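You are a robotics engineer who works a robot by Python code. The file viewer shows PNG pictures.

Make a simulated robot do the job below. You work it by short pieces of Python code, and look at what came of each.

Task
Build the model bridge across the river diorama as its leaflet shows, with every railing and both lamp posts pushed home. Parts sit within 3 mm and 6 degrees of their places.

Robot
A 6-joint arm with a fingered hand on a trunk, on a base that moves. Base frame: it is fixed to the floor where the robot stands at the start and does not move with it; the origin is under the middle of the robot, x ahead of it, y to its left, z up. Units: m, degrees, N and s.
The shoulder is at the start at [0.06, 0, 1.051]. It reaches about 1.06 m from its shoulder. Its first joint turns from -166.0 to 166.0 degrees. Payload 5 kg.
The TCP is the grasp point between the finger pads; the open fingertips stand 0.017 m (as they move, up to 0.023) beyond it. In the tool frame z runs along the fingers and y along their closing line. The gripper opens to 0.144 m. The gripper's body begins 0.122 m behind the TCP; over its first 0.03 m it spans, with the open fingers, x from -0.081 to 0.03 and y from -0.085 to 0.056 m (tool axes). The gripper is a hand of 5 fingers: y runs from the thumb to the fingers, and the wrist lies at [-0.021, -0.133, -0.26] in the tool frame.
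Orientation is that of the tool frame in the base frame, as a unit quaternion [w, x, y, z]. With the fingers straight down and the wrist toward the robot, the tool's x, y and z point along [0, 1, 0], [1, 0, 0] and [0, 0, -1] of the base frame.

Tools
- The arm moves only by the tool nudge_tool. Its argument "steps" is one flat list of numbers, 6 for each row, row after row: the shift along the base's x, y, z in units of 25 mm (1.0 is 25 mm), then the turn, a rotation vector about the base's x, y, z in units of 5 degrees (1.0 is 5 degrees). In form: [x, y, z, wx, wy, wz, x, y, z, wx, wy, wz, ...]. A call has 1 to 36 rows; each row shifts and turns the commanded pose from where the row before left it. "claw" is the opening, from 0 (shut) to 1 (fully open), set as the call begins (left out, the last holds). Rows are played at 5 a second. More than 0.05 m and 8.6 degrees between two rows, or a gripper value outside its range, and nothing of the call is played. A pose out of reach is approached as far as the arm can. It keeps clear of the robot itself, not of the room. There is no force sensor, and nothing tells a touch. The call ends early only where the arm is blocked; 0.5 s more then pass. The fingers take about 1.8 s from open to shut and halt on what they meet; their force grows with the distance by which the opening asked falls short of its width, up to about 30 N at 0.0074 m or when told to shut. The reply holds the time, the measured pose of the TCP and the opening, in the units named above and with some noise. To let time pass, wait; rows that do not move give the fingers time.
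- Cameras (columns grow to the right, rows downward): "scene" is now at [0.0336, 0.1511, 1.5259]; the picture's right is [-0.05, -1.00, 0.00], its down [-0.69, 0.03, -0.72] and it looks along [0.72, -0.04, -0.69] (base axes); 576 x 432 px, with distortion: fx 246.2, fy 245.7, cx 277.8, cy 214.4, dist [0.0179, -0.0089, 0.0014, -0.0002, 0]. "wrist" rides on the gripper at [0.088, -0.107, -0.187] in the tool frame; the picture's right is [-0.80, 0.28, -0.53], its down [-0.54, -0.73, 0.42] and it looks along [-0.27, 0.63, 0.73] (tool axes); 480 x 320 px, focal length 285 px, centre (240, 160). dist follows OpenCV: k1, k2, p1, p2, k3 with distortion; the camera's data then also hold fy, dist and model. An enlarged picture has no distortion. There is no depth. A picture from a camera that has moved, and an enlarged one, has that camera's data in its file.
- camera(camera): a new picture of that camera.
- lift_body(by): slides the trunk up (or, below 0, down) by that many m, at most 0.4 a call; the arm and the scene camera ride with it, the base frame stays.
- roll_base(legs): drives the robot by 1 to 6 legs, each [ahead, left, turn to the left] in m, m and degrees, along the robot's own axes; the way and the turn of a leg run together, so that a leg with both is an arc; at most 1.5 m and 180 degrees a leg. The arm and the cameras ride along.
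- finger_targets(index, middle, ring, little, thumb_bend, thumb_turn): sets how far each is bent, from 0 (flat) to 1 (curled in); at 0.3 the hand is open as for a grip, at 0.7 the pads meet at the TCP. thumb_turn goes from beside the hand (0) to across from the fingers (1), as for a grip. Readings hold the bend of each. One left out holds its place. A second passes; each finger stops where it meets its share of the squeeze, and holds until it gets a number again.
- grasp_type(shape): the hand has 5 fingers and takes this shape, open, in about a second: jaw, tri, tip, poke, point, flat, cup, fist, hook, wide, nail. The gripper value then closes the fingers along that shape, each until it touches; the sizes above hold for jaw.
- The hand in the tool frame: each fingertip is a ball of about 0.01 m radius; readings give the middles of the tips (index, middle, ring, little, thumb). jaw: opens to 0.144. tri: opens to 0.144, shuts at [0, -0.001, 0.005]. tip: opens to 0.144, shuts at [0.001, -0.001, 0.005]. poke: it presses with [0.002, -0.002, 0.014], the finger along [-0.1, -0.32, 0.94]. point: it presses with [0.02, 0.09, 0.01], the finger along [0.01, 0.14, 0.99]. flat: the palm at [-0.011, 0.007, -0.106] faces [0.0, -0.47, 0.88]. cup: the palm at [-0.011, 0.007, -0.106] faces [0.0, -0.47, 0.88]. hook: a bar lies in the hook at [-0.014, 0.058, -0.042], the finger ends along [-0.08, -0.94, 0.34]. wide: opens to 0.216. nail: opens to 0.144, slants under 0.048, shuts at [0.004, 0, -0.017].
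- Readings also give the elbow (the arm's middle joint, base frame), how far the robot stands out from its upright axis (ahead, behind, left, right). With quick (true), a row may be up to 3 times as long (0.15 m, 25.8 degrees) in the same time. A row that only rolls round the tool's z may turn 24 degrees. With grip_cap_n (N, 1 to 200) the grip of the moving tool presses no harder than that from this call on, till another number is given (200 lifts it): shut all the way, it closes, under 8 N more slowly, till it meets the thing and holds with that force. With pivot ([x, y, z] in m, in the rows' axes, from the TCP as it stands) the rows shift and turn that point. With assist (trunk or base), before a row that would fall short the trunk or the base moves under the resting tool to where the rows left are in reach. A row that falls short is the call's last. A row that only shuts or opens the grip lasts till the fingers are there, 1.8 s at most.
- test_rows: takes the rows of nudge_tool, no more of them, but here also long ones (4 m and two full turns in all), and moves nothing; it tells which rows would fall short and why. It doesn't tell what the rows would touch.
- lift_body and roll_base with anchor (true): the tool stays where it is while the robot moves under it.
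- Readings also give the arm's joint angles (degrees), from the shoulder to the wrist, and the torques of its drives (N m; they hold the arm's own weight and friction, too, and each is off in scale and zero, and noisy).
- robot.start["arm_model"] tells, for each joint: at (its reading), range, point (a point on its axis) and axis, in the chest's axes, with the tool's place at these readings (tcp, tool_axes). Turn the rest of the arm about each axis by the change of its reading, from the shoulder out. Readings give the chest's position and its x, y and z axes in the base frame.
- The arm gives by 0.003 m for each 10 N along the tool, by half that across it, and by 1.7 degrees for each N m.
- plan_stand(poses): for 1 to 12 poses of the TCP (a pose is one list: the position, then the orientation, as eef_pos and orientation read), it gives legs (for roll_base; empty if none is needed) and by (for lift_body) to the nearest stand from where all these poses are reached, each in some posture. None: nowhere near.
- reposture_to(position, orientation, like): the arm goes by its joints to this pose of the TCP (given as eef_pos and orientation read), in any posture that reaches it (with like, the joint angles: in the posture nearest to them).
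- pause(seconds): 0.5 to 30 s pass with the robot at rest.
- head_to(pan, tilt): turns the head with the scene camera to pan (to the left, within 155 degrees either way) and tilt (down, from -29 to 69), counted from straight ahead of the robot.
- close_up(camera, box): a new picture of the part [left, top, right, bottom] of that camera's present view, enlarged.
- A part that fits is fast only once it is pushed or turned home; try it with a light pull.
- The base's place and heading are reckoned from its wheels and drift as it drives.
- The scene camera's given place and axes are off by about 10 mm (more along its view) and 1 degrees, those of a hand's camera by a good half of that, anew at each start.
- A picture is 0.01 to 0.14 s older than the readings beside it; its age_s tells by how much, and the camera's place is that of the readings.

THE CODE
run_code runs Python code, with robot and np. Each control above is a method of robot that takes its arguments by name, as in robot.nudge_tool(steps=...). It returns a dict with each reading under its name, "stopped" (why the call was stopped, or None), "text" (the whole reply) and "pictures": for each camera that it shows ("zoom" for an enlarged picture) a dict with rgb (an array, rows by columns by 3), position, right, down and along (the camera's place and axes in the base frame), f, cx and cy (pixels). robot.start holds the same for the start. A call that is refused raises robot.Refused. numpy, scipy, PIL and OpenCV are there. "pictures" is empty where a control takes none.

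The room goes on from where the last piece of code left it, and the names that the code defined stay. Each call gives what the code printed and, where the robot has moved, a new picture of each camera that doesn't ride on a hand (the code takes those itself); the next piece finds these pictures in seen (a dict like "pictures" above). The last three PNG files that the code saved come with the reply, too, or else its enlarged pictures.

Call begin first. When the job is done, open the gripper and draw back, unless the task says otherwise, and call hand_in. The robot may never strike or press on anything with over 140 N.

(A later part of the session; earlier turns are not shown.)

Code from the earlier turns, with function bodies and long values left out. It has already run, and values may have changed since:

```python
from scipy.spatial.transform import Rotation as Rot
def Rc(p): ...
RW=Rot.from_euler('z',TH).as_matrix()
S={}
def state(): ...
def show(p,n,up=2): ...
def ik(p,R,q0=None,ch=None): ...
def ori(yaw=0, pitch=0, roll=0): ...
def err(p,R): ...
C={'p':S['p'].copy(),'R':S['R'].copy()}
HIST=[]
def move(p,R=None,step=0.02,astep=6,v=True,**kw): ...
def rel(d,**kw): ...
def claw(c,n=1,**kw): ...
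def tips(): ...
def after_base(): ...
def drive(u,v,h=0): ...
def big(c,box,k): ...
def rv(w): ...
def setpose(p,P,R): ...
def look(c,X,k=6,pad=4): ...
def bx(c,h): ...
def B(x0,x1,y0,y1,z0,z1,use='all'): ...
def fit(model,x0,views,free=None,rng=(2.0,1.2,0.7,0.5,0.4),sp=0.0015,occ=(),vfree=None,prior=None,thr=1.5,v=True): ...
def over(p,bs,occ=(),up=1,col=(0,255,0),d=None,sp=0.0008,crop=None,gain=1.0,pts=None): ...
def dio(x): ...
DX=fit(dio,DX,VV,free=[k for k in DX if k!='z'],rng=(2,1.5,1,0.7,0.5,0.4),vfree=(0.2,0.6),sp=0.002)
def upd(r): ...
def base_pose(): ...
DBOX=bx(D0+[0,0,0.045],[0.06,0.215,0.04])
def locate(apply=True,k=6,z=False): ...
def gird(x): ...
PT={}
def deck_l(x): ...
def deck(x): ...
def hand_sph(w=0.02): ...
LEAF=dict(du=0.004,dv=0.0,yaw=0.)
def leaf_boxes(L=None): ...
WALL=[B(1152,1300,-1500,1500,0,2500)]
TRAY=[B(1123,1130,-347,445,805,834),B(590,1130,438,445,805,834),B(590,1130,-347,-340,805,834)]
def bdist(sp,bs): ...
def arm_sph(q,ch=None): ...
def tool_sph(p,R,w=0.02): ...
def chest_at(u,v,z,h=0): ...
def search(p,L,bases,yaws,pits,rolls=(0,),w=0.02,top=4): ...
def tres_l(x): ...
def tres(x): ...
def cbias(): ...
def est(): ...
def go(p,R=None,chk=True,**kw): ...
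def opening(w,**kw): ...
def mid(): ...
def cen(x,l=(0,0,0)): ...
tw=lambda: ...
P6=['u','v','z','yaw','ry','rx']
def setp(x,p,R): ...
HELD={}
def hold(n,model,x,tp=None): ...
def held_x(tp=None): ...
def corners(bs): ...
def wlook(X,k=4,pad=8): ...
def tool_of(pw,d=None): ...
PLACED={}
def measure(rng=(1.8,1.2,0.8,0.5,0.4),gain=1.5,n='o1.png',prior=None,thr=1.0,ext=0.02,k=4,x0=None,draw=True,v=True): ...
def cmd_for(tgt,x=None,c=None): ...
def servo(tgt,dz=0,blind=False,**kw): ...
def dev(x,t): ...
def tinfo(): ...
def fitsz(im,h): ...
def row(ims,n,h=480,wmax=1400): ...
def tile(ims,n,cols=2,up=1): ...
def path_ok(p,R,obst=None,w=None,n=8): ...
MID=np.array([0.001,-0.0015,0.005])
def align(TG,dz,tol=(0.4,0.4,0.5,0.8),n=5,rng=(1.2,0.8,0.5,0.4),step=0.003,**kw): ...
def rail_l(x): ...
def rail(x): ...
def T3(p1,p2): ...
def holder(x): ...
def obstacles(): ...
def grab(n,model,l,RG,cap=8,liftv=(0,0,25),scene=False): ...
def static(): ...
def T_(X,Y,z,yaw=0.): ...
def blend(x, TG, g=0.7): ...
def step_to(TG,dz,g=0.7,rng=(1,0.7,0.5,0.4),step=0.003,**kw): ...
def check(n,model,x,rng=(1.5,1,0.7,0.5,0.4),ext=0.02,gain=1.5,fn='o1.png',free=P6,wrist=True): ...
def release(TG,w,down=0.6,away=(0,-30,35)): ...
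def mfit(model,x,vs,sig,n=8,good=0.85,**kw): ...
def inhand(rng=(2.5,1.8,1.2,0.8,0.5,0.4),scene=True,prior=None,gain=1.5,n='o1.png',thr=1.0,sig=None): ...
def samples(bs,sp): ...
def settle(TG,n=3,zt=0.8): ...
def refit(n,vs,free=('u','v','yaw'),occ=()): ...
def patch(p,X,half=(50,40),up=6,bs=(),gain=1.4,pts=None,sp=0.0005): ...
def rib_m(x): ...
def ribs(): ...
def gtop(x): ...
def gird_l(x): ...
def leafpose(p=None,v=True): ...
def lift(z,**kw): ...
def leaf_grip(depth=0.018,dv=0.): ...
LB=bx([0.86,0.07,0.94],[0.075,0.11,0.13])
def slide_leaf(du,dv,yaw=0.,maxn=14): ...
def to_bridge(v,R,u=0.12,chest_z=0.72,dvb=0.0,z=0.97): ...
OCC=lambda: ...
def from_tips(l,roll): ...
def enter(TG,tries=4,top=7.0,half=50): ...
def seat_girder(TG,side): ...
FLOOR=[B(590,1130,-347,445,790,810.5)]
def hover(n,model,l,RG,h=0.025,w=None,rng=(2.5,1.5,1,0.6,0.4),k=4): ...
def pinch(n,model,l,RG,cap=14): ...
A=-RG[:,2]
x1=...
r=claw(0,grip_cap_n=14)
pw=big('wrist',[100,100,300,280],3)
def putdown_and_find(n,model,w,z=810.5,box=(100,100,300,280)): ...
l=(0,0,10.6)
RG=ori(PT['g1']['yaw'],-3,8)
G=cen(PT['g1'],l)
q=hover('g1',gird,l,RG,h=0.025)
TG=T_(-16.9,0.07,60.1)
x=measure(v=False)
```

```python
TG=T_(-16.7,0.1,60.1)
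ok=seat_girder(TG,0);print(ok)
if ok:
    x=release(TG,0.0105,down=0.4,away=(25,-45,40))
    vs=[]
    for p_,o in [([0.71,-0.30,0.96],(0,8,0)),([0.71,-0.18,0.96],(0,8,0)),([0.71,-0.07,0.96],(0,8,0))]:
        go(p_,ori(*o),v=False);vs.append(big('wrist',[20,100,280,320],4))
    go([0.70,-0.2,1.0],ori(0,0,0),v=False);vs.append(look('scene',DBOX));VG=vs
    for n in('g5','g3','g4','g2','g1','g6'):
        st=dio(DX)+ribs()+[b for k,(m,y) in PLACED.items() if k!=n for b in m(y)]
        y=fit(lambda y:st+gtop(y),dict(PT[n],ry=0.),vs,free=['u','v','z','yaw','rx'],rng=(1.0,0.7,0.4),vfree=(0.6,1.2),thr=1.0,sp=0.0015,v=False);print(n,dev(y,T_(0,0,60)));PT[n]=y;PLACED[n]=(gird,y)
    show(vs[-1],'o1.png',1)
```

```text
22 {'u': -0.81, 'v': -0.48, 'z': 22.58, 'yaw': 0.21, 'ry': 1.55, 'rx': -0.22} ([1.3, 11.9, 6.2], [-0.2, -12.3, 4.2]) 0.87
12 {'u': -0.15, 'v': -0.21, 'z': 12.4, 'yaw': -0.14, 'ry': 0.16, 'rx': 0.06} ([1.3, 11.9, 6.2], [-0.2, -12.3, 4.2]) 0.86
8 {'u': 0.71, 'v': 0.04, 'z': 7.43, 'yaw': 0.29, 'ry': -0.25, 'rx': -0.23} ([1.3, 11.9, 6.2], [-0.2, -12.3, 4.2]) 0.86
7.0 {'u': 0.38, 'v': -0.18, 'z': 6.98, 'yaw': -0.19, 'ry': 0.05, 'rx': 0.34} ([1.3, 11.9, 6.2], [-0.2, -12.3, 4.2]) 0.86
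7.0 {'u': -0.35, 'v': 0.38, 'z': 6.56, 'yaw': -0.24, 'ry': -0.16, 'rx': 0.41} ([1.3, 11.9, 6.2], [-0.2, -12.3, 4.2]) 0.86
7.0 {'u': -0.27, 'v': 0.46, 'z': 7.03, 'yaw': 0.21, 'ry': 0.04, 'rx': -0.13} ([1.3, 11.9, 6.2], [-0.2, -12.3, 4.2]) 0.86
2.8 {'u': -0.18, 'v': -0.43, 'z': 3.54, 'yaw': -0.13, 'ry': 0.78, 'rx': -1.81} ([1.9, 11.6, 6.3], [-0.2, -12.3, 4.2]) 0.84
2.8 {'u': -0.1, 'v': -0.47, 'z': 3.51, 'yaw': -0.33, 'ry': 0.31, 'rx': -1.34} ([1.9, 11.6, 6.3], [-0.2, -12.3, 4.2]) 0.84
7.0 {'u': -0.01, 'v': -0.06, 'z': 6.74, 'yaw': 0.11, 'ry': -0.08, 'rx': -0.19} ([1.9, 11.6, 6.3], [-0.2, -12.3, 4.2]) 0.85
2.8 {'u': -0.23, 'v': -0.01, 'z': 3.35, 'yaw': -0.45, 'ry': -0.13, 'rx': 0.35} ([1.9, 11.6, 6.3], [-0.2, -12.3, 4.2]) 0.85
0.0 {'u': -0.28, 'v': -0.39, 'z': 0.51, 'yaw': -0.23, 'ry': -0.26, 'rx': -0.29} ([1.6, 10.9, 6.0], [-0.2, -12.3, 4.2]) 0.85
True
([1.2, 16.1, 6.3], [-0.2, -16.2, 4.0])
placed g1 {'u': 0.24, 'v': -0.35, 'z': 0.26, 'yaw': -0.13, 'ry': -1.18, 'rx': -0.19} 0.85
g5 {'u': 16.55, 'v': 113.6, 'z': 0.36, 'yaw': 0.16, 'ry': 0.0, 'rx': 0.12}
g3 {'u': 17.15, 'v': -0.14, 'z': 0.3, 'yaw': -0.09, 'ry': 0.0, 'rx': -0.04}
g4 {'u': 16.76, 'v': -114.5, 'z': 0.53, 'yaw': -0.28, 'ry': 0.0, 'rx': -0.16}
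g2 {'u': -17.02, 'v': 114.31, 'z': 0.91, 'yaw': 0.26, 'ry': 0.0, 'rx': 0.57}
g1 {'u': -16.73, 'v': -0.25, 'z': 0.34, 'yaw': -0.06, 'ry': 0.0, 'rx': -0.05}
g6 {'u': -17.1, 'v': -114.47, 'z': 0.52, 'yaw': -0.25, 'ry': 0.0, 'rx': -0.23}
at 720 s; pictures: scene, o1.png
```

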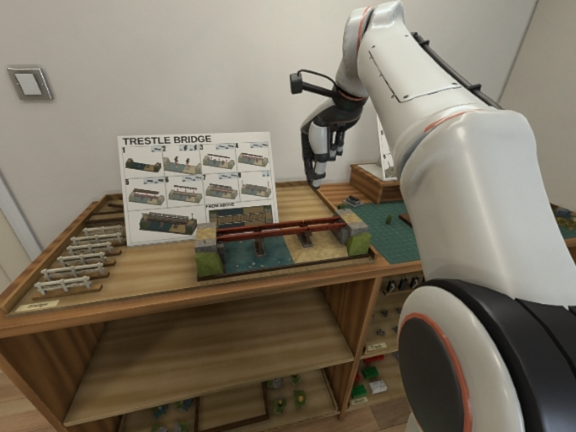

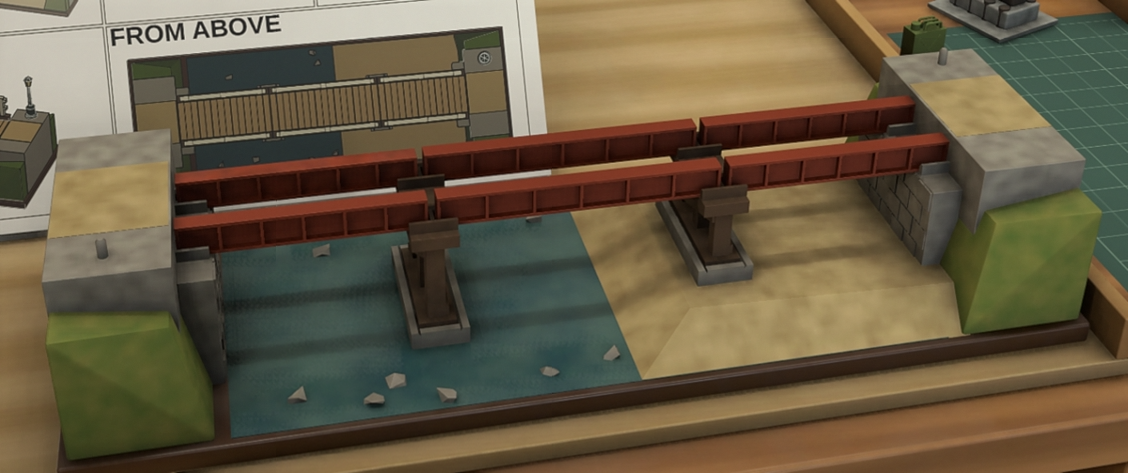

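```python
nom=lambda n,X,Y:dict(PT[n],**T_(X,Y,60.25))
bs=dio(DX)+gird(nom('g2',-17,114.3))+gird(nom('g5',16.6,113.6))
p=dict(VG[-1]);fit(lambda y:dio(DX),{},[p],free=[],rng=(1,0.6,0.4),vfree=(0.5,1.2),occ=OCC(),v=False);setpose(p,p['position']+fit.DV[0][:3]/1000,rv(fit.DV[0][3:]/1000)@Rc(p))
w=dict(VG[2]);fit(lambda y:dio(DX),{},[w],free=[],rng=(1,0.6,0.4),vfree=(0.5,1.2),occ=OCC(),v=False);setpose(w,w['position']+fit.DV[0][:3]/1000,rv(fit.DV[0][3:]/1000)@Rc(w))
row([patch(p,[0.685,0.03,0.877],(55,45),7,bs=bs),patch(w,[0.68,0.03,0.877],(110,100),3,bs=bs)],'o1.png',620,1500)
```

```text
at 720 s; pictures: o1.png
```

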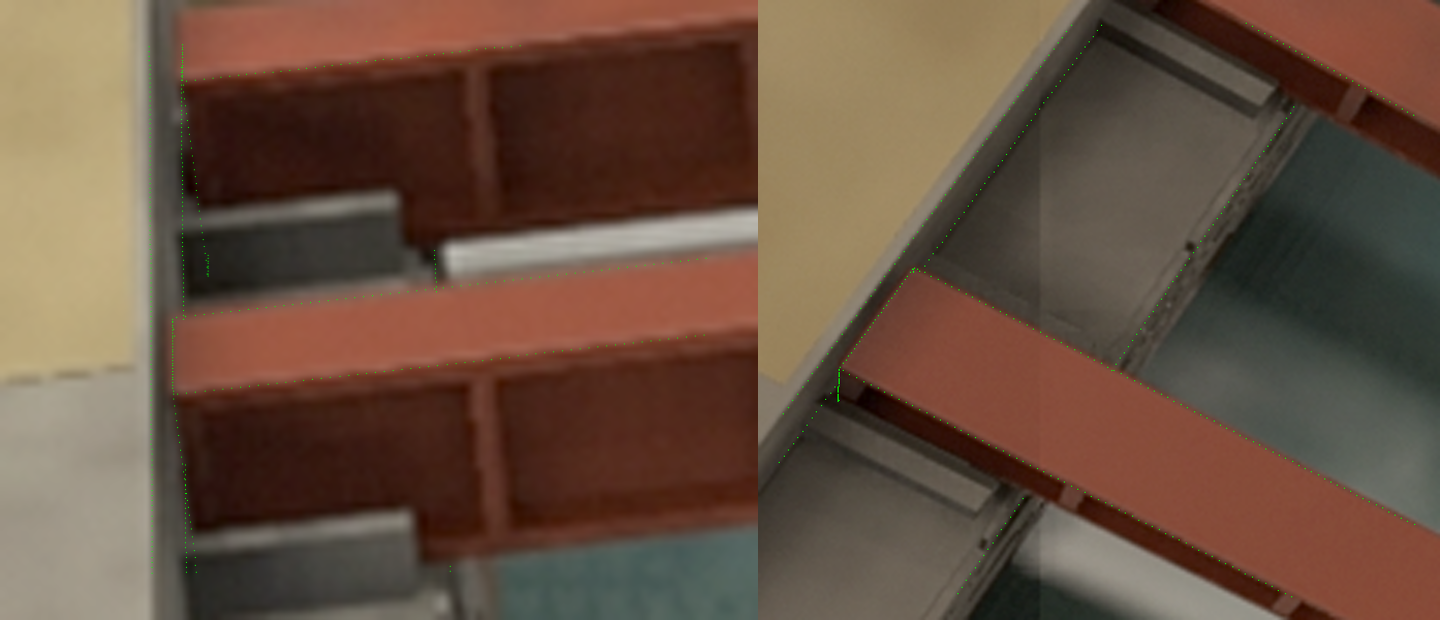

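```python
for n in('g5','g3','g4','g2','g1','g6'): PT[n].update(z=870.25,rx=0.,ry=0.);PLACED[n]=(gird,PT[n])
def take_leaf(bv):
    go([0.66,base_pose()[1],1.0],ori(0,0,0),v=False);lift(1.17);go([0.70,base_pose()[1],1.25],ori(0,0,0),v=False);drive(0.235,bv);upd(robot.head_to(pan=-10,tilt=48))
    locate();leafpose(look('scene',LB+[0,LEAF['dv'],0],4))
    upd(robot.grasp_type(shape='tri'));opening(0.045)
    G,RG=leaf_grip(0.012)
    go([0.82,G[1],1.2],ori(0,15,0),v=False);go(G-RG[:,2]*0.07,RG,chk=False,v=False,step=0.012)
    go(G,RG,chk=False,step=0.008)
    r=claw(0,grip_cap_n=15);print(r['grip_width'],tips()[[0,1,4]]);leafpose(look('scene',LB+[0,LEAF['dv'],0],4));rel([0,0,1],v=False)
def drop_leaf():
    rel([0,0,-1],v=False);opening(0.04);state();move(C['p']-C['R'][:,2]*0.06,step=0.008,v=False);leafpose(look('scene',LB+[0,LEAF['dv'],0],4))
take_leaf(-0.08)
print(slide_leaf(0.003,-0.088))
row([over(leafpose.p,leaf_boxes()),big('wrist',[0,80,300,320],2)],'o1.png',400)
```

```text
chest z 1.1688 tcp [ 0.6605 -0.1258  1.4503]
base [ 0.2352 -0.081  -0.0691] None tcp [ 0.8148 -0.0831  1.2527]
{'u': '688.56±0.11', 'v': '-123.46±0.06', 'yaw': '-0.05±0.04'} n 611 inl 0.98
leaflet du,dv,yaw [ 0.38 97.76 -0.11] inl 328 / 430
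at [0.9318 0.0721 1.0628] err [-0.4 -1.6  2.5] [-0.3 -0.   0.1] w 0.0456 q [-11.3, 39.1, 0.0, 65.0, -24.6, 81.6, -11.5]
0.0 [[ 0.0132  0.0084  0.0055]
 [-0.0131  0.0089  0.0049]
 [ 0.0003 -0.0121  0.0039]]
leaflet du,dv,yaw [ 0.1  97.83 -0.08] inl 279 / 376
leaflet du,dv,yaw [ 4.03 77.75  1.02] inl 285 / 371
leaflet du,dv,yaw [ 3.67 56.84  0.54] inl 278 / 370
leaflet du,dv,yaw [ 2.41 36.64  0.06] inl 293 / 380
leaflet du,dv,yaw [ 2.88 17.4   0.01] inl 280 / 375
leaflet du,dv,yaw [ 2.65 -3.8   0.28] inl 277 / 358
leaflet du,dv,yaw [  3.39 -23.87   0.34] inl 290 / 384
leaflet du,dv,yaw [  3.41 -43.87   0.18] inl 277 / 361
leaflet du,dv,yaw [  2.7  -63.2    0.39] inl 302 / 381
leaflet du,dv,yaw [  3.37 -83.68  -0.02] inl 259 / 333
leaflet du,dv,yaw [  2.82 -88.54  -0.11] inl 264 / 345
True
at 766 s; pictures: scene, o1.png
```

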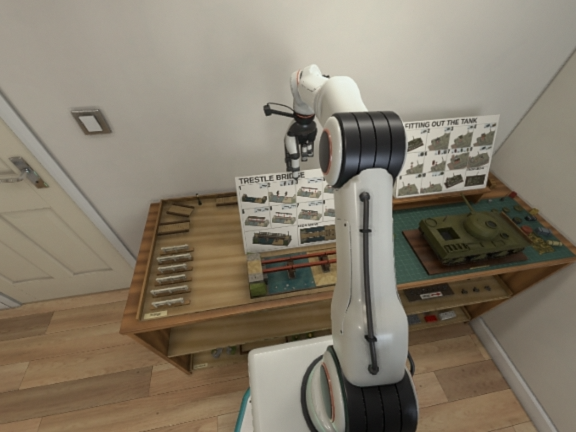

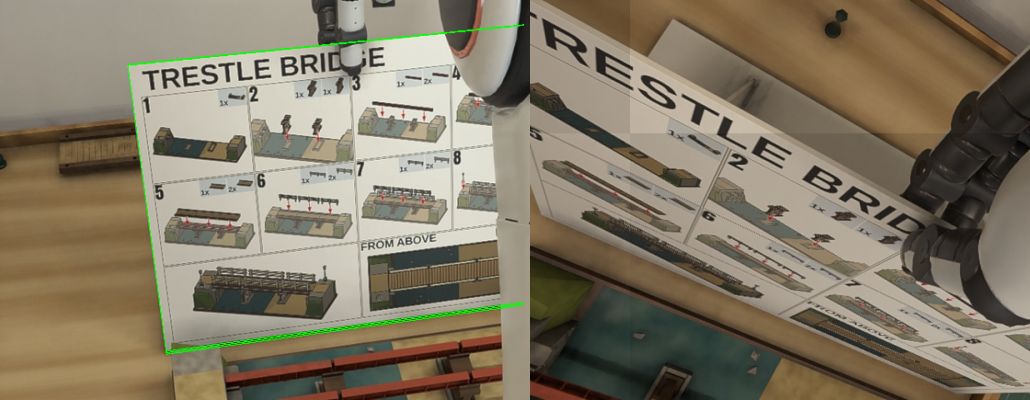

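```python
drop_leaf();upd(robot.grasp_type(shape='tip'));opening(0.072)
go([0.85,-0.05,1.2],ori(0,10,0),v=False);go([0.78,-0.05,1.2],ori(0,0,0),v=False);drive(0.22,0.28);lift(0.98);upd(robot.head_to(pan=-15,tilt=44));go([0.78,0.38,1.10],ori(0,0,0),v=False);x_=locate()
DD=dict(W=58.5,K=7.85,T=9.6,H=15.5)
def deck_l(x):
    w,l,k=x['W']/2,x['L']/2,x['K']
    return [dict(B(-w+k,w-k,-l,l,x.get('U',5.6),x['T'],lambda a,ax:ax==0),nmin=40),dict(B(-w,-w+k,-l,l,0,x['H'],lambda a,ax:ax!=1 or a[2]>0 or a[0]<0),nmin=12),dict(B(w-k,w,-l,l,0,x['H'],lambda a,ax:ax!=1 or a[2]>0 or a[0]>0),nmin=12)]
for n in('dL','dA','dB'): PT[n].update(DD,z=810.5,L=122.5 if n=='dL' else 101.5)
print(tips()[[0,4]])
RG=ori(PT['dL']['yaw'],-1,0);l=(0,0,11.0)
go([0.94,0.37,0.93],RG,v=False,step=0.012)
q=hover('dL',deck,l,RG,h=0.028);print(path_ok(cen(PT['dL'],l)-RG@MID,RG),bdist(tool_sph(cen(PT['dL'],l)-RG@MID,RG,0.072),deck(PT['dA'])))
```

```text
leaflet du,dv,yaw [  2.64 -87.92   0.29] inl 287 / 361
base [0.2174 0.2852 0.0086] None tcp [0.764  0.3166 1.2   ]
chest z 0.981 tcp [0.7646 0.3166 1.0142]
{'u': '686.69±0.33', 'v': '-119.77±0.09', 'yaw': '0.06±0.11'} n 594 inl 0.46
[[-0.0002  0.0461  0.0065]
 [ 0.     -0.0478  0.0042]]
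hover dL {'u': -0.52, 'v': 1.06, 'z': 0.0, 'yaw': -0.11, 'ry': 0.0, 'rx': 0.0} 0.72
(np.True_, 'clear 39 mm, min|J6| 21, q=[ -8.  26.   0.  98. -20.  21.  15.]') 0.012907132408807562
at 793 s; pictures: scene, o0.png
```

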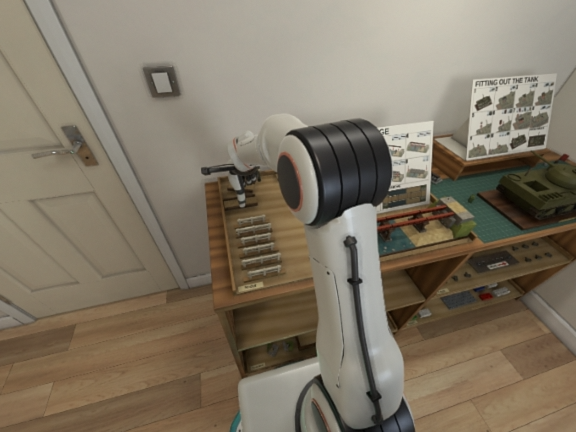

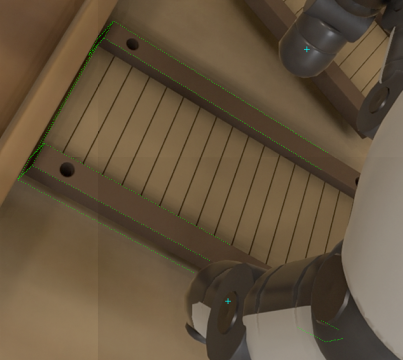

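```python
pinch('dL',deck,l,RG,cap=14)
rel([0,-4,3],v=False,step=0.002);rel([0,-8,40],v=False,step=0.007)
go([0.88,0.33,0.95],ori(-25,-1,0),v=False,step=0.012)
x=inhand(n='o0.png')
ps=inhand.vs[1];row([patch(ps,cen(x,(0,61,8)),(70,45),6),patch(inhand.vs[0],cen(x,(0,55,8)),(150,150),2)],'o1.png',500)
```

```text
width 0.0552 ([0.7, 34.5, 4.4], [0.0, -39.0, 4.1])
inhand {'u': 879.9, 'v': 330.1, 'z': 932.6, 'yaw': -23.2, 'ry': -0.2, 'rx': -0.7} q 0.61
at 802 s; pictures: scene, o0.png, o1.png
```

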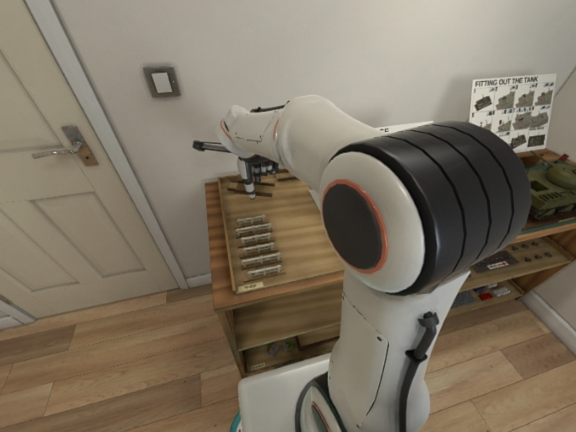

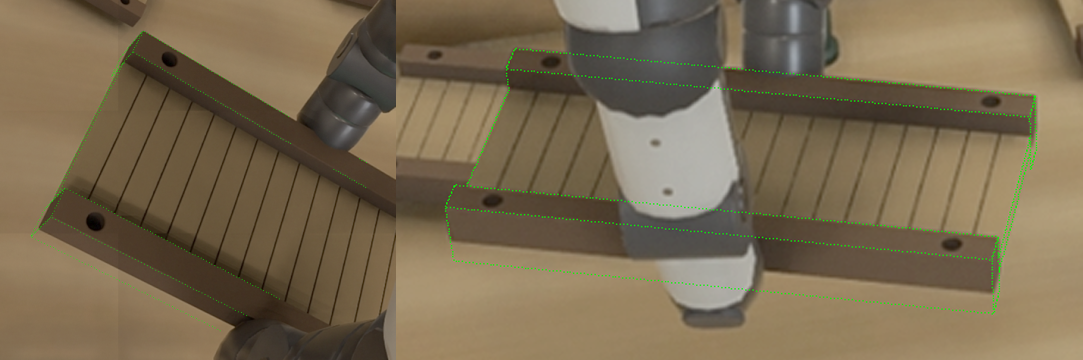

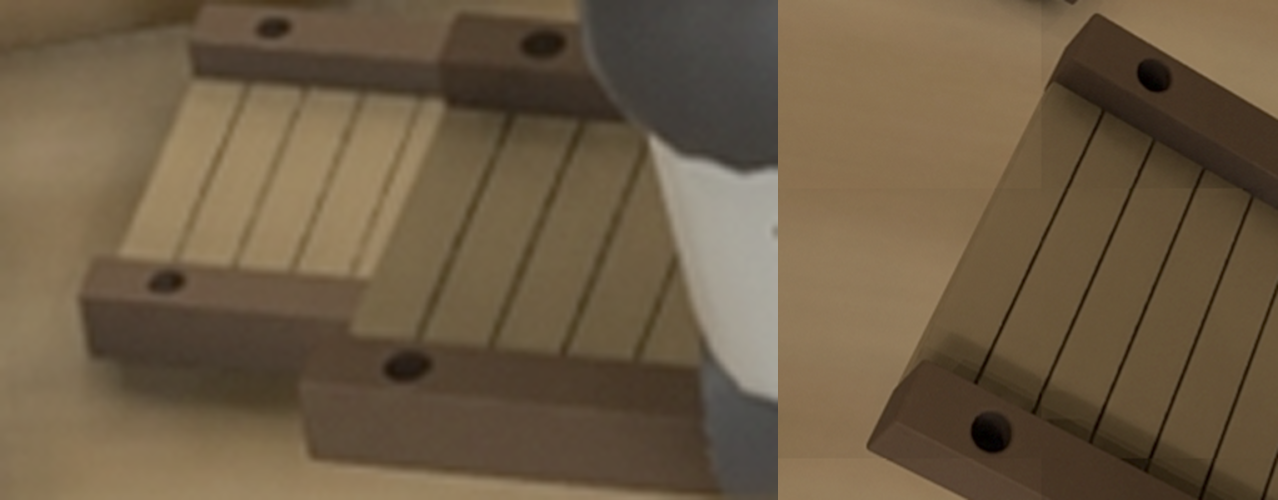

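```python
def deck_l(x):
    w,l,k,U=x['W']/2,x['L']/2,x['K'],x.get('U',5.5)
    return [dict(B(-w+k,w-k,-l,l,U,x['T'],lambda a,ax:ax==0),nmin=40),dict(B(-w,-w+k,-l,l,U,x['H'],lambda a,ax:ax!=1 or a[2]>0 or a[0]<0),nmin=12),dict(B(w-k,w,-l,l,U,x['H'],lambda a,ax:ax!=1 or a[2]>0 or a[0]>0),nmin=12)]
go([0.82,0.32,1.0],ori(0,-1,0),v=False)
x_=to_bridge(-0.123,ori(0,-1,0))
x=inhand(n='o0.png')
y=fit(deck,dict(x,U=5.5),inhand.vs,free=P6+['W','K','T','U','L'],rng=(1,0.7,0.4),vfree=(0.3,1),thr=1.0,sp=0.001)
go([0.62,0.02,1.12],ori(30,-40,0),v=False);upd(robot.head_to(pan=0,tilt=8));z=look('scene',corners(deck(held_x())),6,pad=8);show(over(z,[],gain=1.6,up=1.5),'o1.png',1)
```

```text
base [ 0.1203 -0.1222 -0.234 ] None tcp [ 0.6892 -0.1222  0.9993]
chest z 0.7219 tcp [ 0.6905 -0.1242  1.0013]
{'u': '688.42±0.14', 'v': '-124.75±0.06', 'yaw': '-0.14±0.05'} n 595 inl 0.84
inhand {'u': 694.1, 'v': -118.0, 'z': 952.1, 'yaw': 0.5, 'ry': 0.1, 'rx': -0.4} q 0.83
{'u': '693.95±0.76', 'v': '-117.95±0.42', 'z': '952.29±0.97', 'yaw': '0.53±0.10', 'ry': '0.01±0.23', 'rx': '-0.33±0.10', 'W': '58.40±0.46', 'K': '7.85±0.08', 'T': '9.80±0.26', 'U': '5.92±0.10', 'L': '122.53±0.28'} n 1322 inl 0.85
at 817 s; pictures: scene, o0.png, o1.png
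```

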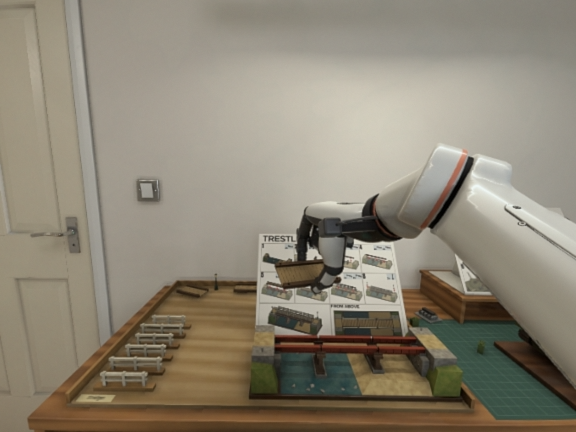

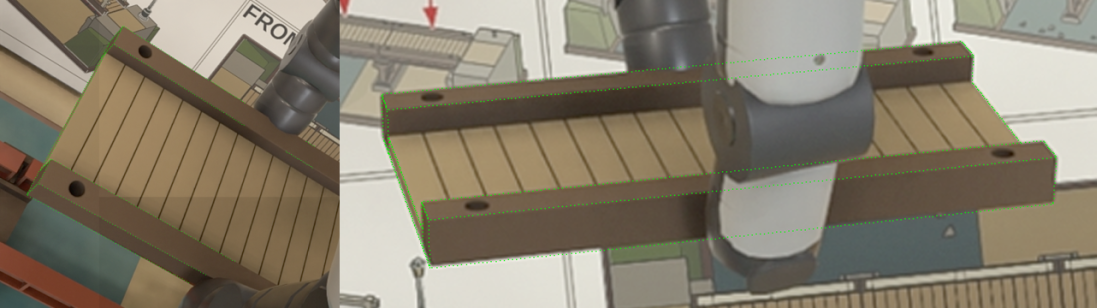

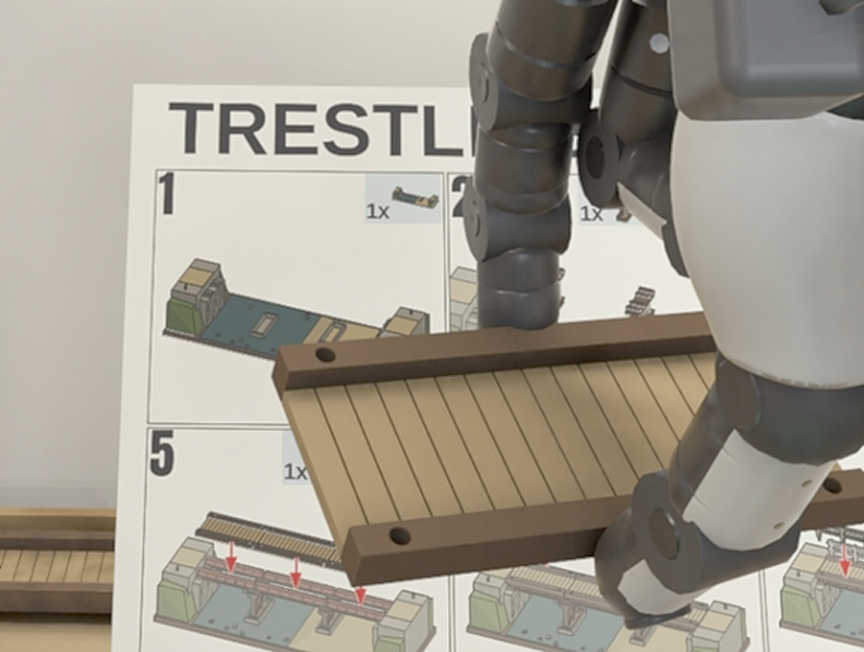

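```python
go([0.60,0.0,1.10],ori(35,-5,0),v=False);go([0.56,-0.02,1.10],ori(40,25,0),v=False);z=look('scene',corners(deck(held_x())),6,pad=8);show(over(z,deck(held_x()),gain=1.6,up=1.5),'o1.png',1)
```

```text
Traceback (most recent call last):
  File "code100", line 2, in <module>
    go([0.60,0.0,1.10],ori(35,-5,0),v=False);go([0.56,-0.02,1.10],ori(40,25,0),v=False);z=look('scene',corners(deck(held_x())),6,pad=8);show(over(z,deck(held_x()),gain=1.6,up=1.5),'o1.png',1)
                                             ~~^^^^^^^^^^^^^^^^^^^^^^^^^^^^^^^^^^^^^^^^
  File "code33", line 24, in go
    if not ok: raise RuntimeError('path: '+msg)
               ^^^^^^^^^^^^^^^^^^^^^^^^^^^^^^^^
RuntimeError: path: IK fails at 0.75 q=[-10.  12.   0.  31. -63. 164. -97.] e=3.5
at 819 s; pictures: scene
```

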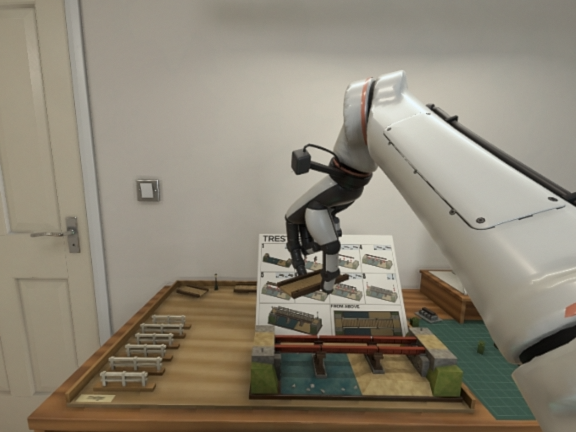

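```python
go([0.66,-0.08,1.02],ori(10,-1,0),v=False);go([0.689,-0.123,0.96],ori(0,-1,0),v=False);upd(robot.head_to(pan=-13,tilt=28))
for n in('dL','dA','dB'): PT[n].update(U=5.8,T=9.7)
HELD['x'].update(U=5.8,T=9.7)
x=inhand(n='o0.png')
TG=T_(0,0,74.25-5.8)
servo(TG,25,blind=True,step=0.008,v=False);x=measure(v=False);print(dev(x,TG),tinfo(),fit.q)
step_to(TG,13,g=1,rng=(1.5,1,0.7,0.5,0.4),step=0.004);step_to(TG,8.5,g=0.8,rng=(1.5,1,0.7,0.5,0.4))
```

```text
inhand {'u': 694.2, 'v': -134.9, 'z': 927.7, 'yaw': -1.9, 'ry': 2.6, 'rx': 0.1} q 0.76
{'u': 7.62, 'v': -10.98, 'z': 12.4, 'yaw': -1.67, 'ry': 1.34, 'rx': 0.36} ([0.8, 35.0, 6.6], [1.3, -39.0, 3.6], array([-179.5,    1.7,   89.6])) 0.6425016230253192
13 {'u': -3.77, 'v': 0.82, 'z': 12.57, 'yaw': -0.02, 'ry': 0.72, 'rx': -0.02} ([0.8, 35.0, 6.6], [1.3, -39.0, 3.6]) 0.67
8.5 {'u': -0.57, 'v': -0.8, 'z': 7.81, 'yaw': -0.17, 'ry': 0.36, 'rx': -0.29} ([0.8, 35.0, 6.6], [1.3, -39.0, 3.6]) 0.64
at 826 s; pictures: scene, o0.png, o1.png
```

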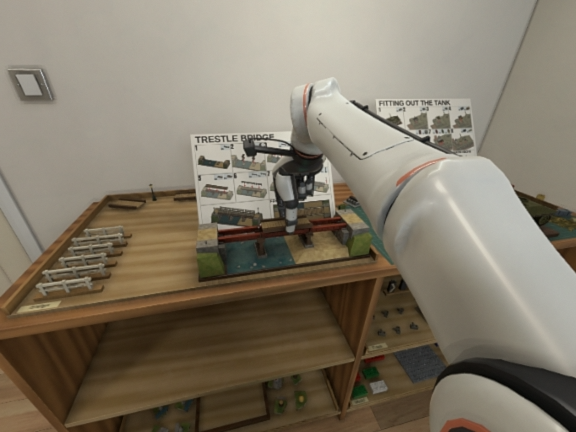

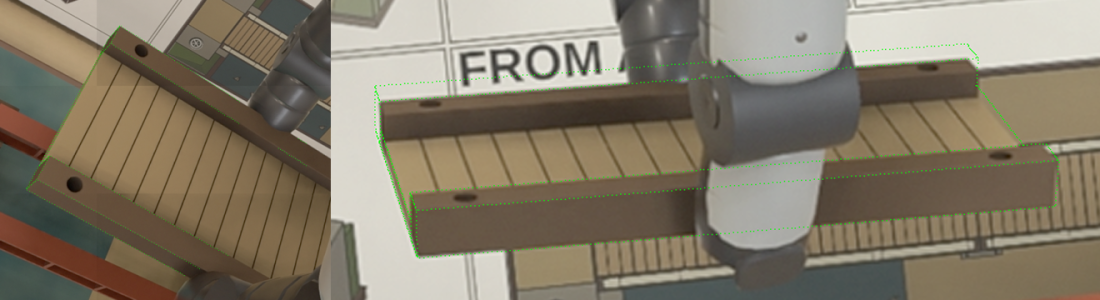

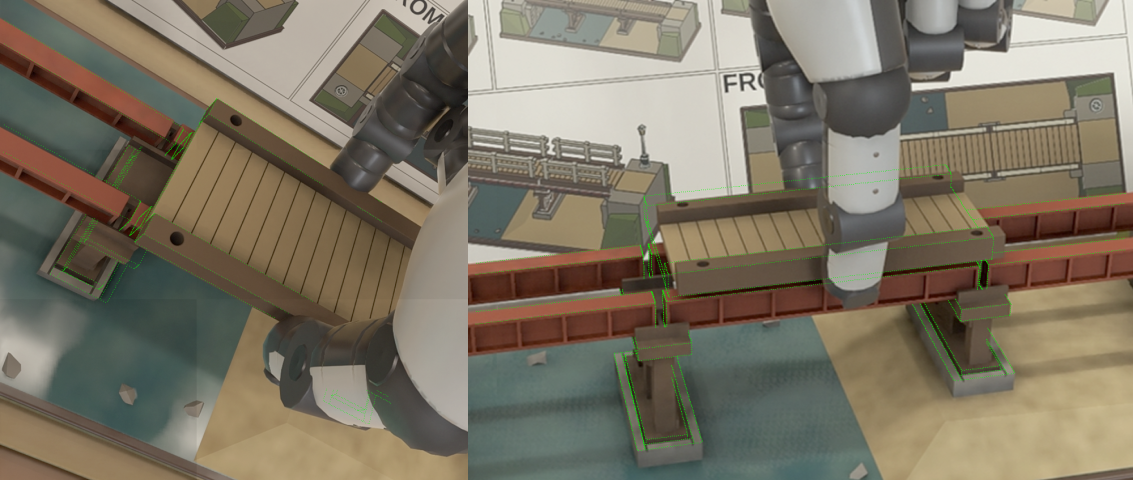

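```python
print(np.array(HIST).round(1)[-12:]);rel([0,0,15],step=0.005);print(S['r']['text']);print(cbias())
```

```text
[[  1.1   1.6   1.4  -0.   -0.1   0.3]
 [  0.6  -0.4   1.9   0.1  -0.3  -0. ]
 [-23.2  46.8  50.2   3.3 -12.4   9.3]
 [-23.2  45.5  50.3   8.8  -8.3  10.3]
 [-23.1  47.4  50.5   5.4 -11.9   9.2]
 [-23.4  48.4  50.8   3.6 -12.8   8.9]
 [-23.4  47.2  50.2   3.5 -12.5   9.2]
 [-23.3  44.6  50.1   3.7 -12.8   9.3]
 [-23.6  46.9  50.3   3.8 -12.5   9.4]]
at [ 0.6871 -0.1289  0.9181] err [-21.7  46.2  50. ] [  3.8 -12.5   9.4] w 0.0533 q [3.1, -7.6, 0.0, 87.9, -21.7, 78.0, -24.0]
t: 827.2
eef_pos: [0.6984, -0.0055, 0.9181]
orientation: [-0.014, 0.651, 0.758, -0.026]
grip_width: 0.0533
shape: tip
bend: [0.55, 1.0, 1.0, 1.0, 0.55, 1.0]
fingertips: [[0.0008, 0.035, 0.0066], [-0.0121, -0.0033, -0.0844], [-0.0355, -0.0058, -0.0935], [-0.0521, -0.0073, -0.1003], [0.0013, -0.039, 0.0036]]
joint angles: [3.1, -7.6, 0.0, 87.9, -21.7, 78.0, -24.0]
joint torques: [1.06, -22.5, 0.25, -16.56, 0.01, -2.16, 0.01]
elbow: [0.1916, -0.0904, 1.0793]
joints allow a turn about the tool's z of: [90.0, -90.0]
trunk travel left (down, up): [-0.13, 0.46]
robot x, y, heading: [0.1386, -0.0984, 10.2]
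stands out: [0.641, 0.319, 0.319, 0.319]
chest position: [0.139, -0.0992, 0.7219]
chest axes: [[0.9843, 0.1767, -0.0006], [-0.1767, 0.9843, -0.0004], [0.0005, 0.0005, 1.0]]
head pan, tilt: [-12.9, 28.0]
[-18.3226  37.4346  40.5776   3.5992  -9.6016   7.5346]
at 827 s; pictures: scene
```

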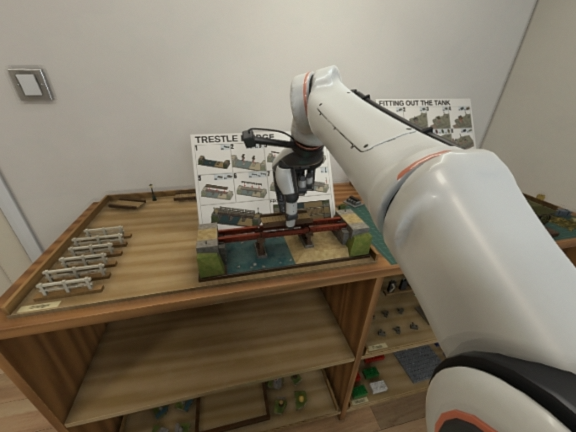

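```python
def play(rs,**kw):
    for i in range(0,len(rs),36):
        ch=rs[i:i+36];b=cbias()
        r=upd(robot.nudge_tool(steps=[float(x) for row_ in ch for x in row_],**kw))
        for row_ in ch:
            C['p']=C['p']+RW.T@np.array(row_[:3])*0.025
            C['R']=Rot.from_rotvec(RW.T@np.radians(np.array(row_[3:])*5)).as_matrix()@C['R']
        e=np.concatenate(err(C['p'],C['R']))
        if r['stopped'] or np.linalg.norm((e-b)[:3])>LIM[0] or np.linalg.norm((e-b)[3:])>LIM[1]:
            print(r['text'][:300]);after_base();raise RuntimeError(f"move not as commanded: {r['stopped']} err {e.round(1)}")
        HIST.append(e)
    return r
LIM=[7,2.5]
after_base()
for d in(8,8,8,-4): rel([0,0,d],v=False,step=0.004)
x_=locate()
from_tips((0,-3,11),0)
x=inhand(n='o0.png',sig=dict(u=1.5,v=2.5,z=1.5,yaw=1.5,rx=1.5,ry=1.5),rng=(3,2,1.2,0.8,0.5,0.4));print(dev(x,TG))
servo(TG,25,blind=True,step=0.005,v=False);x=measure(v=False);print(dev(x,TG),tinfo(),fit.q)
```

```text
{'u': '688.72±0.14', 'v': '-122.88±0.05', 'yaw': '0.02±0.05'} n 651 inl 0.93
inhand {'u': 686.1, 'v': -127.9, 'z': 920.1, 'yaw': -1.6, 'ry': 4.4, 'rx': -1.1} q 0.85
{'u': -2.59, 'v': -4.97, 'z': 41.67, 'yaw': -1.6, 'ry': 4.38, 'rx': -1.11}
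{'u': 0.91, 'v': -0.16, 'z': 24.35, 'yaw': 0.06, 'ry': -0.23, 'rx': 0.13} ([0.8, 35.0, 6.6], [1.3, -39.0, 3.6], array([179.6,  -0.9,  90. ])) 0.8306485799067401
at 831 s; pictures: scene, o0.png, o1.png
```

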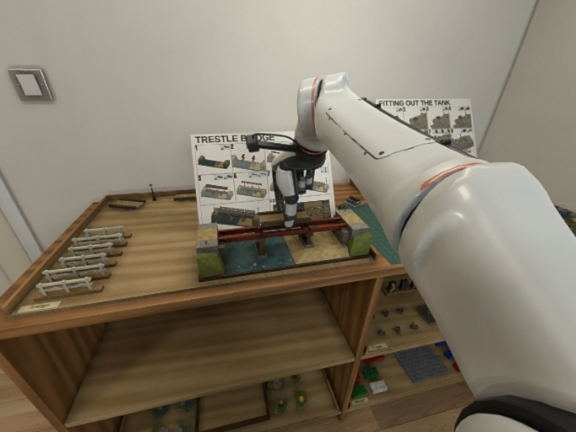

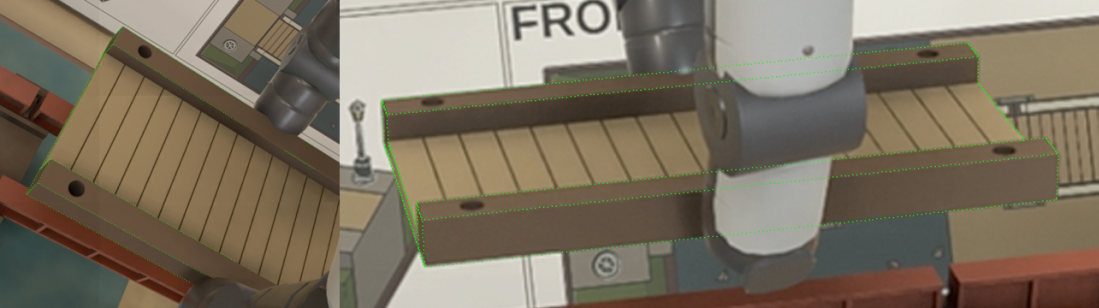

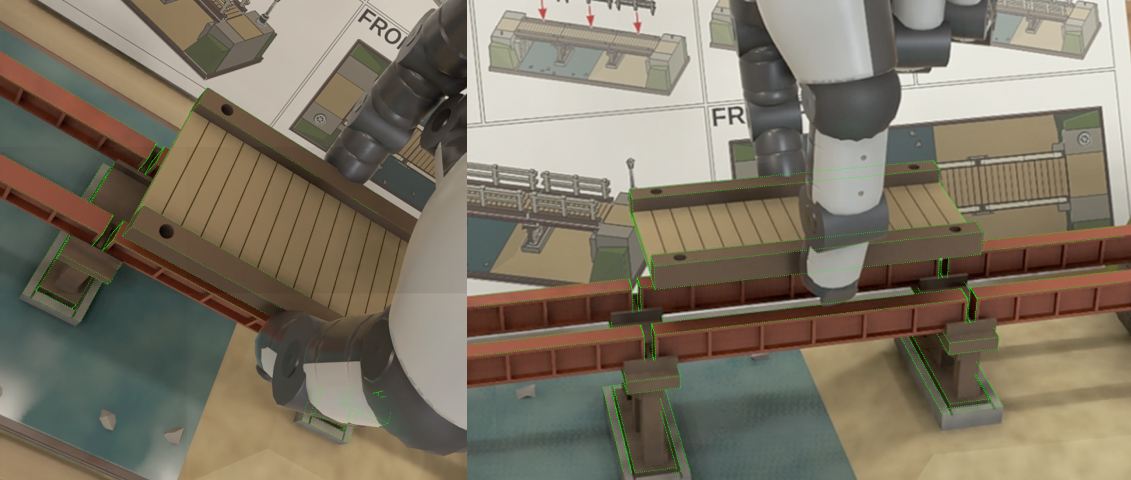

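```python
R1=(1.5,1,0.7,0.5,0.4)
TG=T_(0.1,0,74.25-5.8)
step_to(TG,13,g=1,rng=R1,step=0.004);step_to(TG,8.5,g=0.8,rng=R1)
ok=enter(TG,tries=2,top=8,half=55);print(ok)
if ok: x=release(TG,0.070,down=0.4,away=(10,-40,35))
```

```text
13 {'u': 0.82, 'v': -0.54, 'z': 13.02, 'yaw': 0.02, 'ry': -0.17, 'rx': 0.24} ([0.8, 35.0, 6.6], [1.3, -39.0, 3.6]) 0.83
8.5 {'u': 0.16, 'v': 0.56, 'z': 7.74, 'yaw': -0.01, 'ry': 0.31, 'rx': -0.21} ([0.8, 35.0, 6.6], [1.3, -39.0, 3.6]) 0.82
2.8 {'u': -1.25, 'v': -0.16, 'z': 3.61, 'yaw': -0.02, 'ry': 0.35, 'rx': -0.22} ([0.8, 35.0, 6.6], [1.3, -39.0, 3.6]) 0.82
0.0 {'u': 0.01, 'v': -0.41, 'z': 0.38, 'yaw': -0.02, 'ry': -0.13, 'rx': -0.08} ([0.8, 35.0, 6.6], [1.3, -39.0, 3.6]) 0.83
True
([-0.8, 43.6, 6.4], [0.1, -46.7, 2.7])
placed dL {'u': 0.41, 'v': -0.35, 'z': 0.3, 'yaw': -0.27, 'ry': -0.23, 'rx': -0.02} 0.88
at 840 s; pictures: scene, o1.png
```

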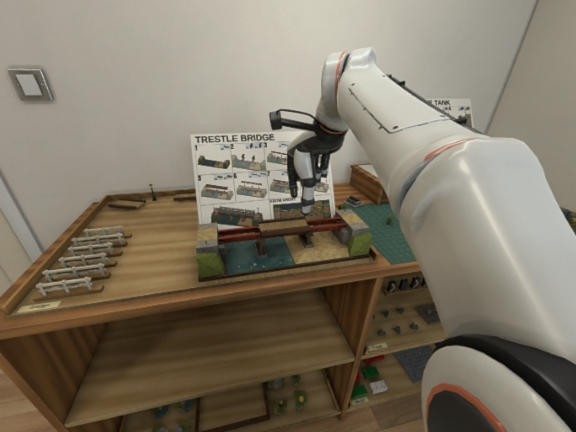

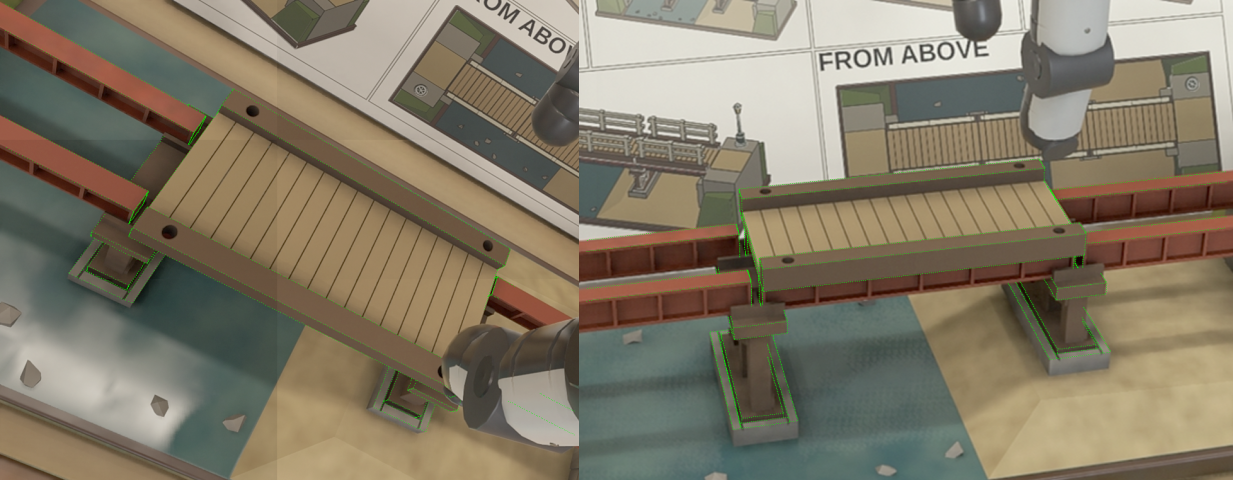

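```python
def to_tray(bu,bv,hand,R,cz=0.98,pan=-15,tilt=44):
    lift(cz);b0=base_pose();go([0.70,b0[1],1.12],ori(0,0,0),v=False);drive(bu,bv);upd(robot.head_to(pan=pan,tilt=tilt));go(hand,R,v=False);return locate()
PT['dL'].update(rx=0.,ry=0.);PLACED['dL']=(deck,PT['dL'])
x_=to_tray(0.235,0.24,[0.80,0.36,1.10],ori(-10,0,0))
l=(0,0,11.0)
for roll in(0,-6,-12):
    RG=ori(PT['dA']['yaw'],-1,roll);G=cen(PT['dA'],l);ts=tool_sph(G-RG@MID,RG,0.068);o=obstacles()
    print(roll,[round(bdist(ts,b)*1000) for b in (WALL,TRAY,o[-8:-7])],ik(G-RG@MID,RG))
row([locate.s],'o1.png',150)
```

```text
chest z 0.9781 tcp [ 0.6992 -0.1636  1.21  ]
base [ 0.237   0.2392 -0.2466] None tcp [0.8151 0.2386 1.1214]
{'u': '688.05±0.38', 'v': '-122.88±0.09', 'yaw': '-0.14±0.12'} n 595 inl 0.47
0 [27, 7, 12] (array([-13.4572,  40.1379,   0.    ,  75.027 , -46.6135,  43.7489,  46.7924]), np.float64(2.67490486210771e-13))
-6 [26, 6, 11] (array([-15.4315,  42.9396,   0.    ,  70.2025, -52.2196,  51.7514,  44.1636]), np.float64(8.104244706012647e-13))
-12 [24, 6, 13] (array([-17.302 ,  46.2415,   0.    ,  64.8858, -57.4425,  59.74  ,  40.5638]), np.float64(3.565030238566613e-13))
at 851 s; pictures: scene, o1.png
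```

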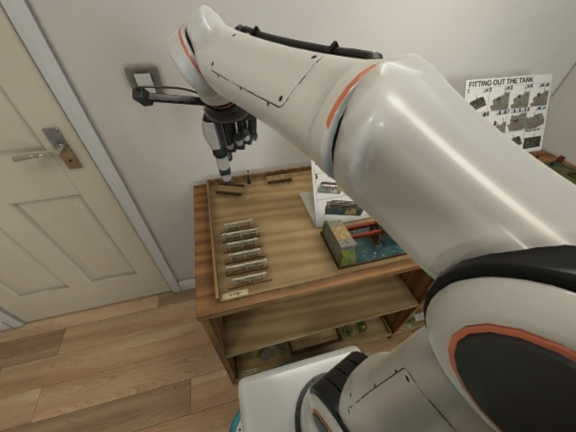

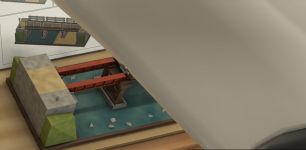

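```python
RG=ori(PT['dA']['yaw'],-1,0);opening(0.068);state()
go([1.02,0.37,0.95],RG,v=False,step=0.012)
q=hover('dA',deck,l,RG,h=0.028);assert q>0.6
RG=ori(PT['dA']['yaw'],-1,0);pinch('dA',deck,l,RG)
rel([0,0,4],v=False,step=0.002);rel([-12,4,25],v=False,step=0.006);rel([-60,5,45],v=False,step=0.01);from_tips(l,0)
go([0.86,0.30,1.0],ori(0,-1,0),v=False)
x_=to_bridge(-0.2365,ori(0,-1,0))
x=inhand(n='o0.png',sig=dict(u=1.5,v=2.5,z=1.5,yaw=1.5,rx=1.5,ry=1.5),rng=(3,2,1.2,0.8,0.5,0.4))
yL=PT['dL']['v']+122.9;Yc=((yL-61.25)-165.1)/2;print(Yc)
TG=T_(0,Yc,74.25-5.8)
servo(TG,30,blind=True,step=0.006,v=False);x=measure(v=False);print(dev(x,TG),tinfo(),fit.q)
```

```text
hover dA {'u': -0.11, 'v': 1.8, 'z': 0.0, 'yaw': 0.03, 'ry': 0.0, 'rx': 0.0} 0.88
width 0.0524 ([0.4, 33.8, 7.2], [0.1, -39.9, 3.7])
base [ 0.1192 -0.2367  0.1146] None tcp [ 0.6861 -0.2353  0.9991]
chest z 0.722 tcp [ 0.686  -0.2357  1.0012]
{'u': '684.70±0.14', 'v': '-127.07±0.05', 'yaw': '-0.12±0.05'} n 619 inl 0.85
inhand {'u': 697.6, 'v': -231.4, 'z': 951.8, 'yaw': -0.0, 'ry': -0.3, 'rx': -0.4} q 0.84
-113.34997494934848
{'u': -0.16, 'v': -1.21, 'z': 28.43, 'yaw': -0.29, 'ry': 0.2, 'rx': 0.02} ([0.1, 34.3, 6.2], [-0.5, -39.4, 3.9], array([179.7,  -0.9,  90.3])) 0.8079625292740047
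at 885 s; pictures: scene, o0.png, o1.png
```

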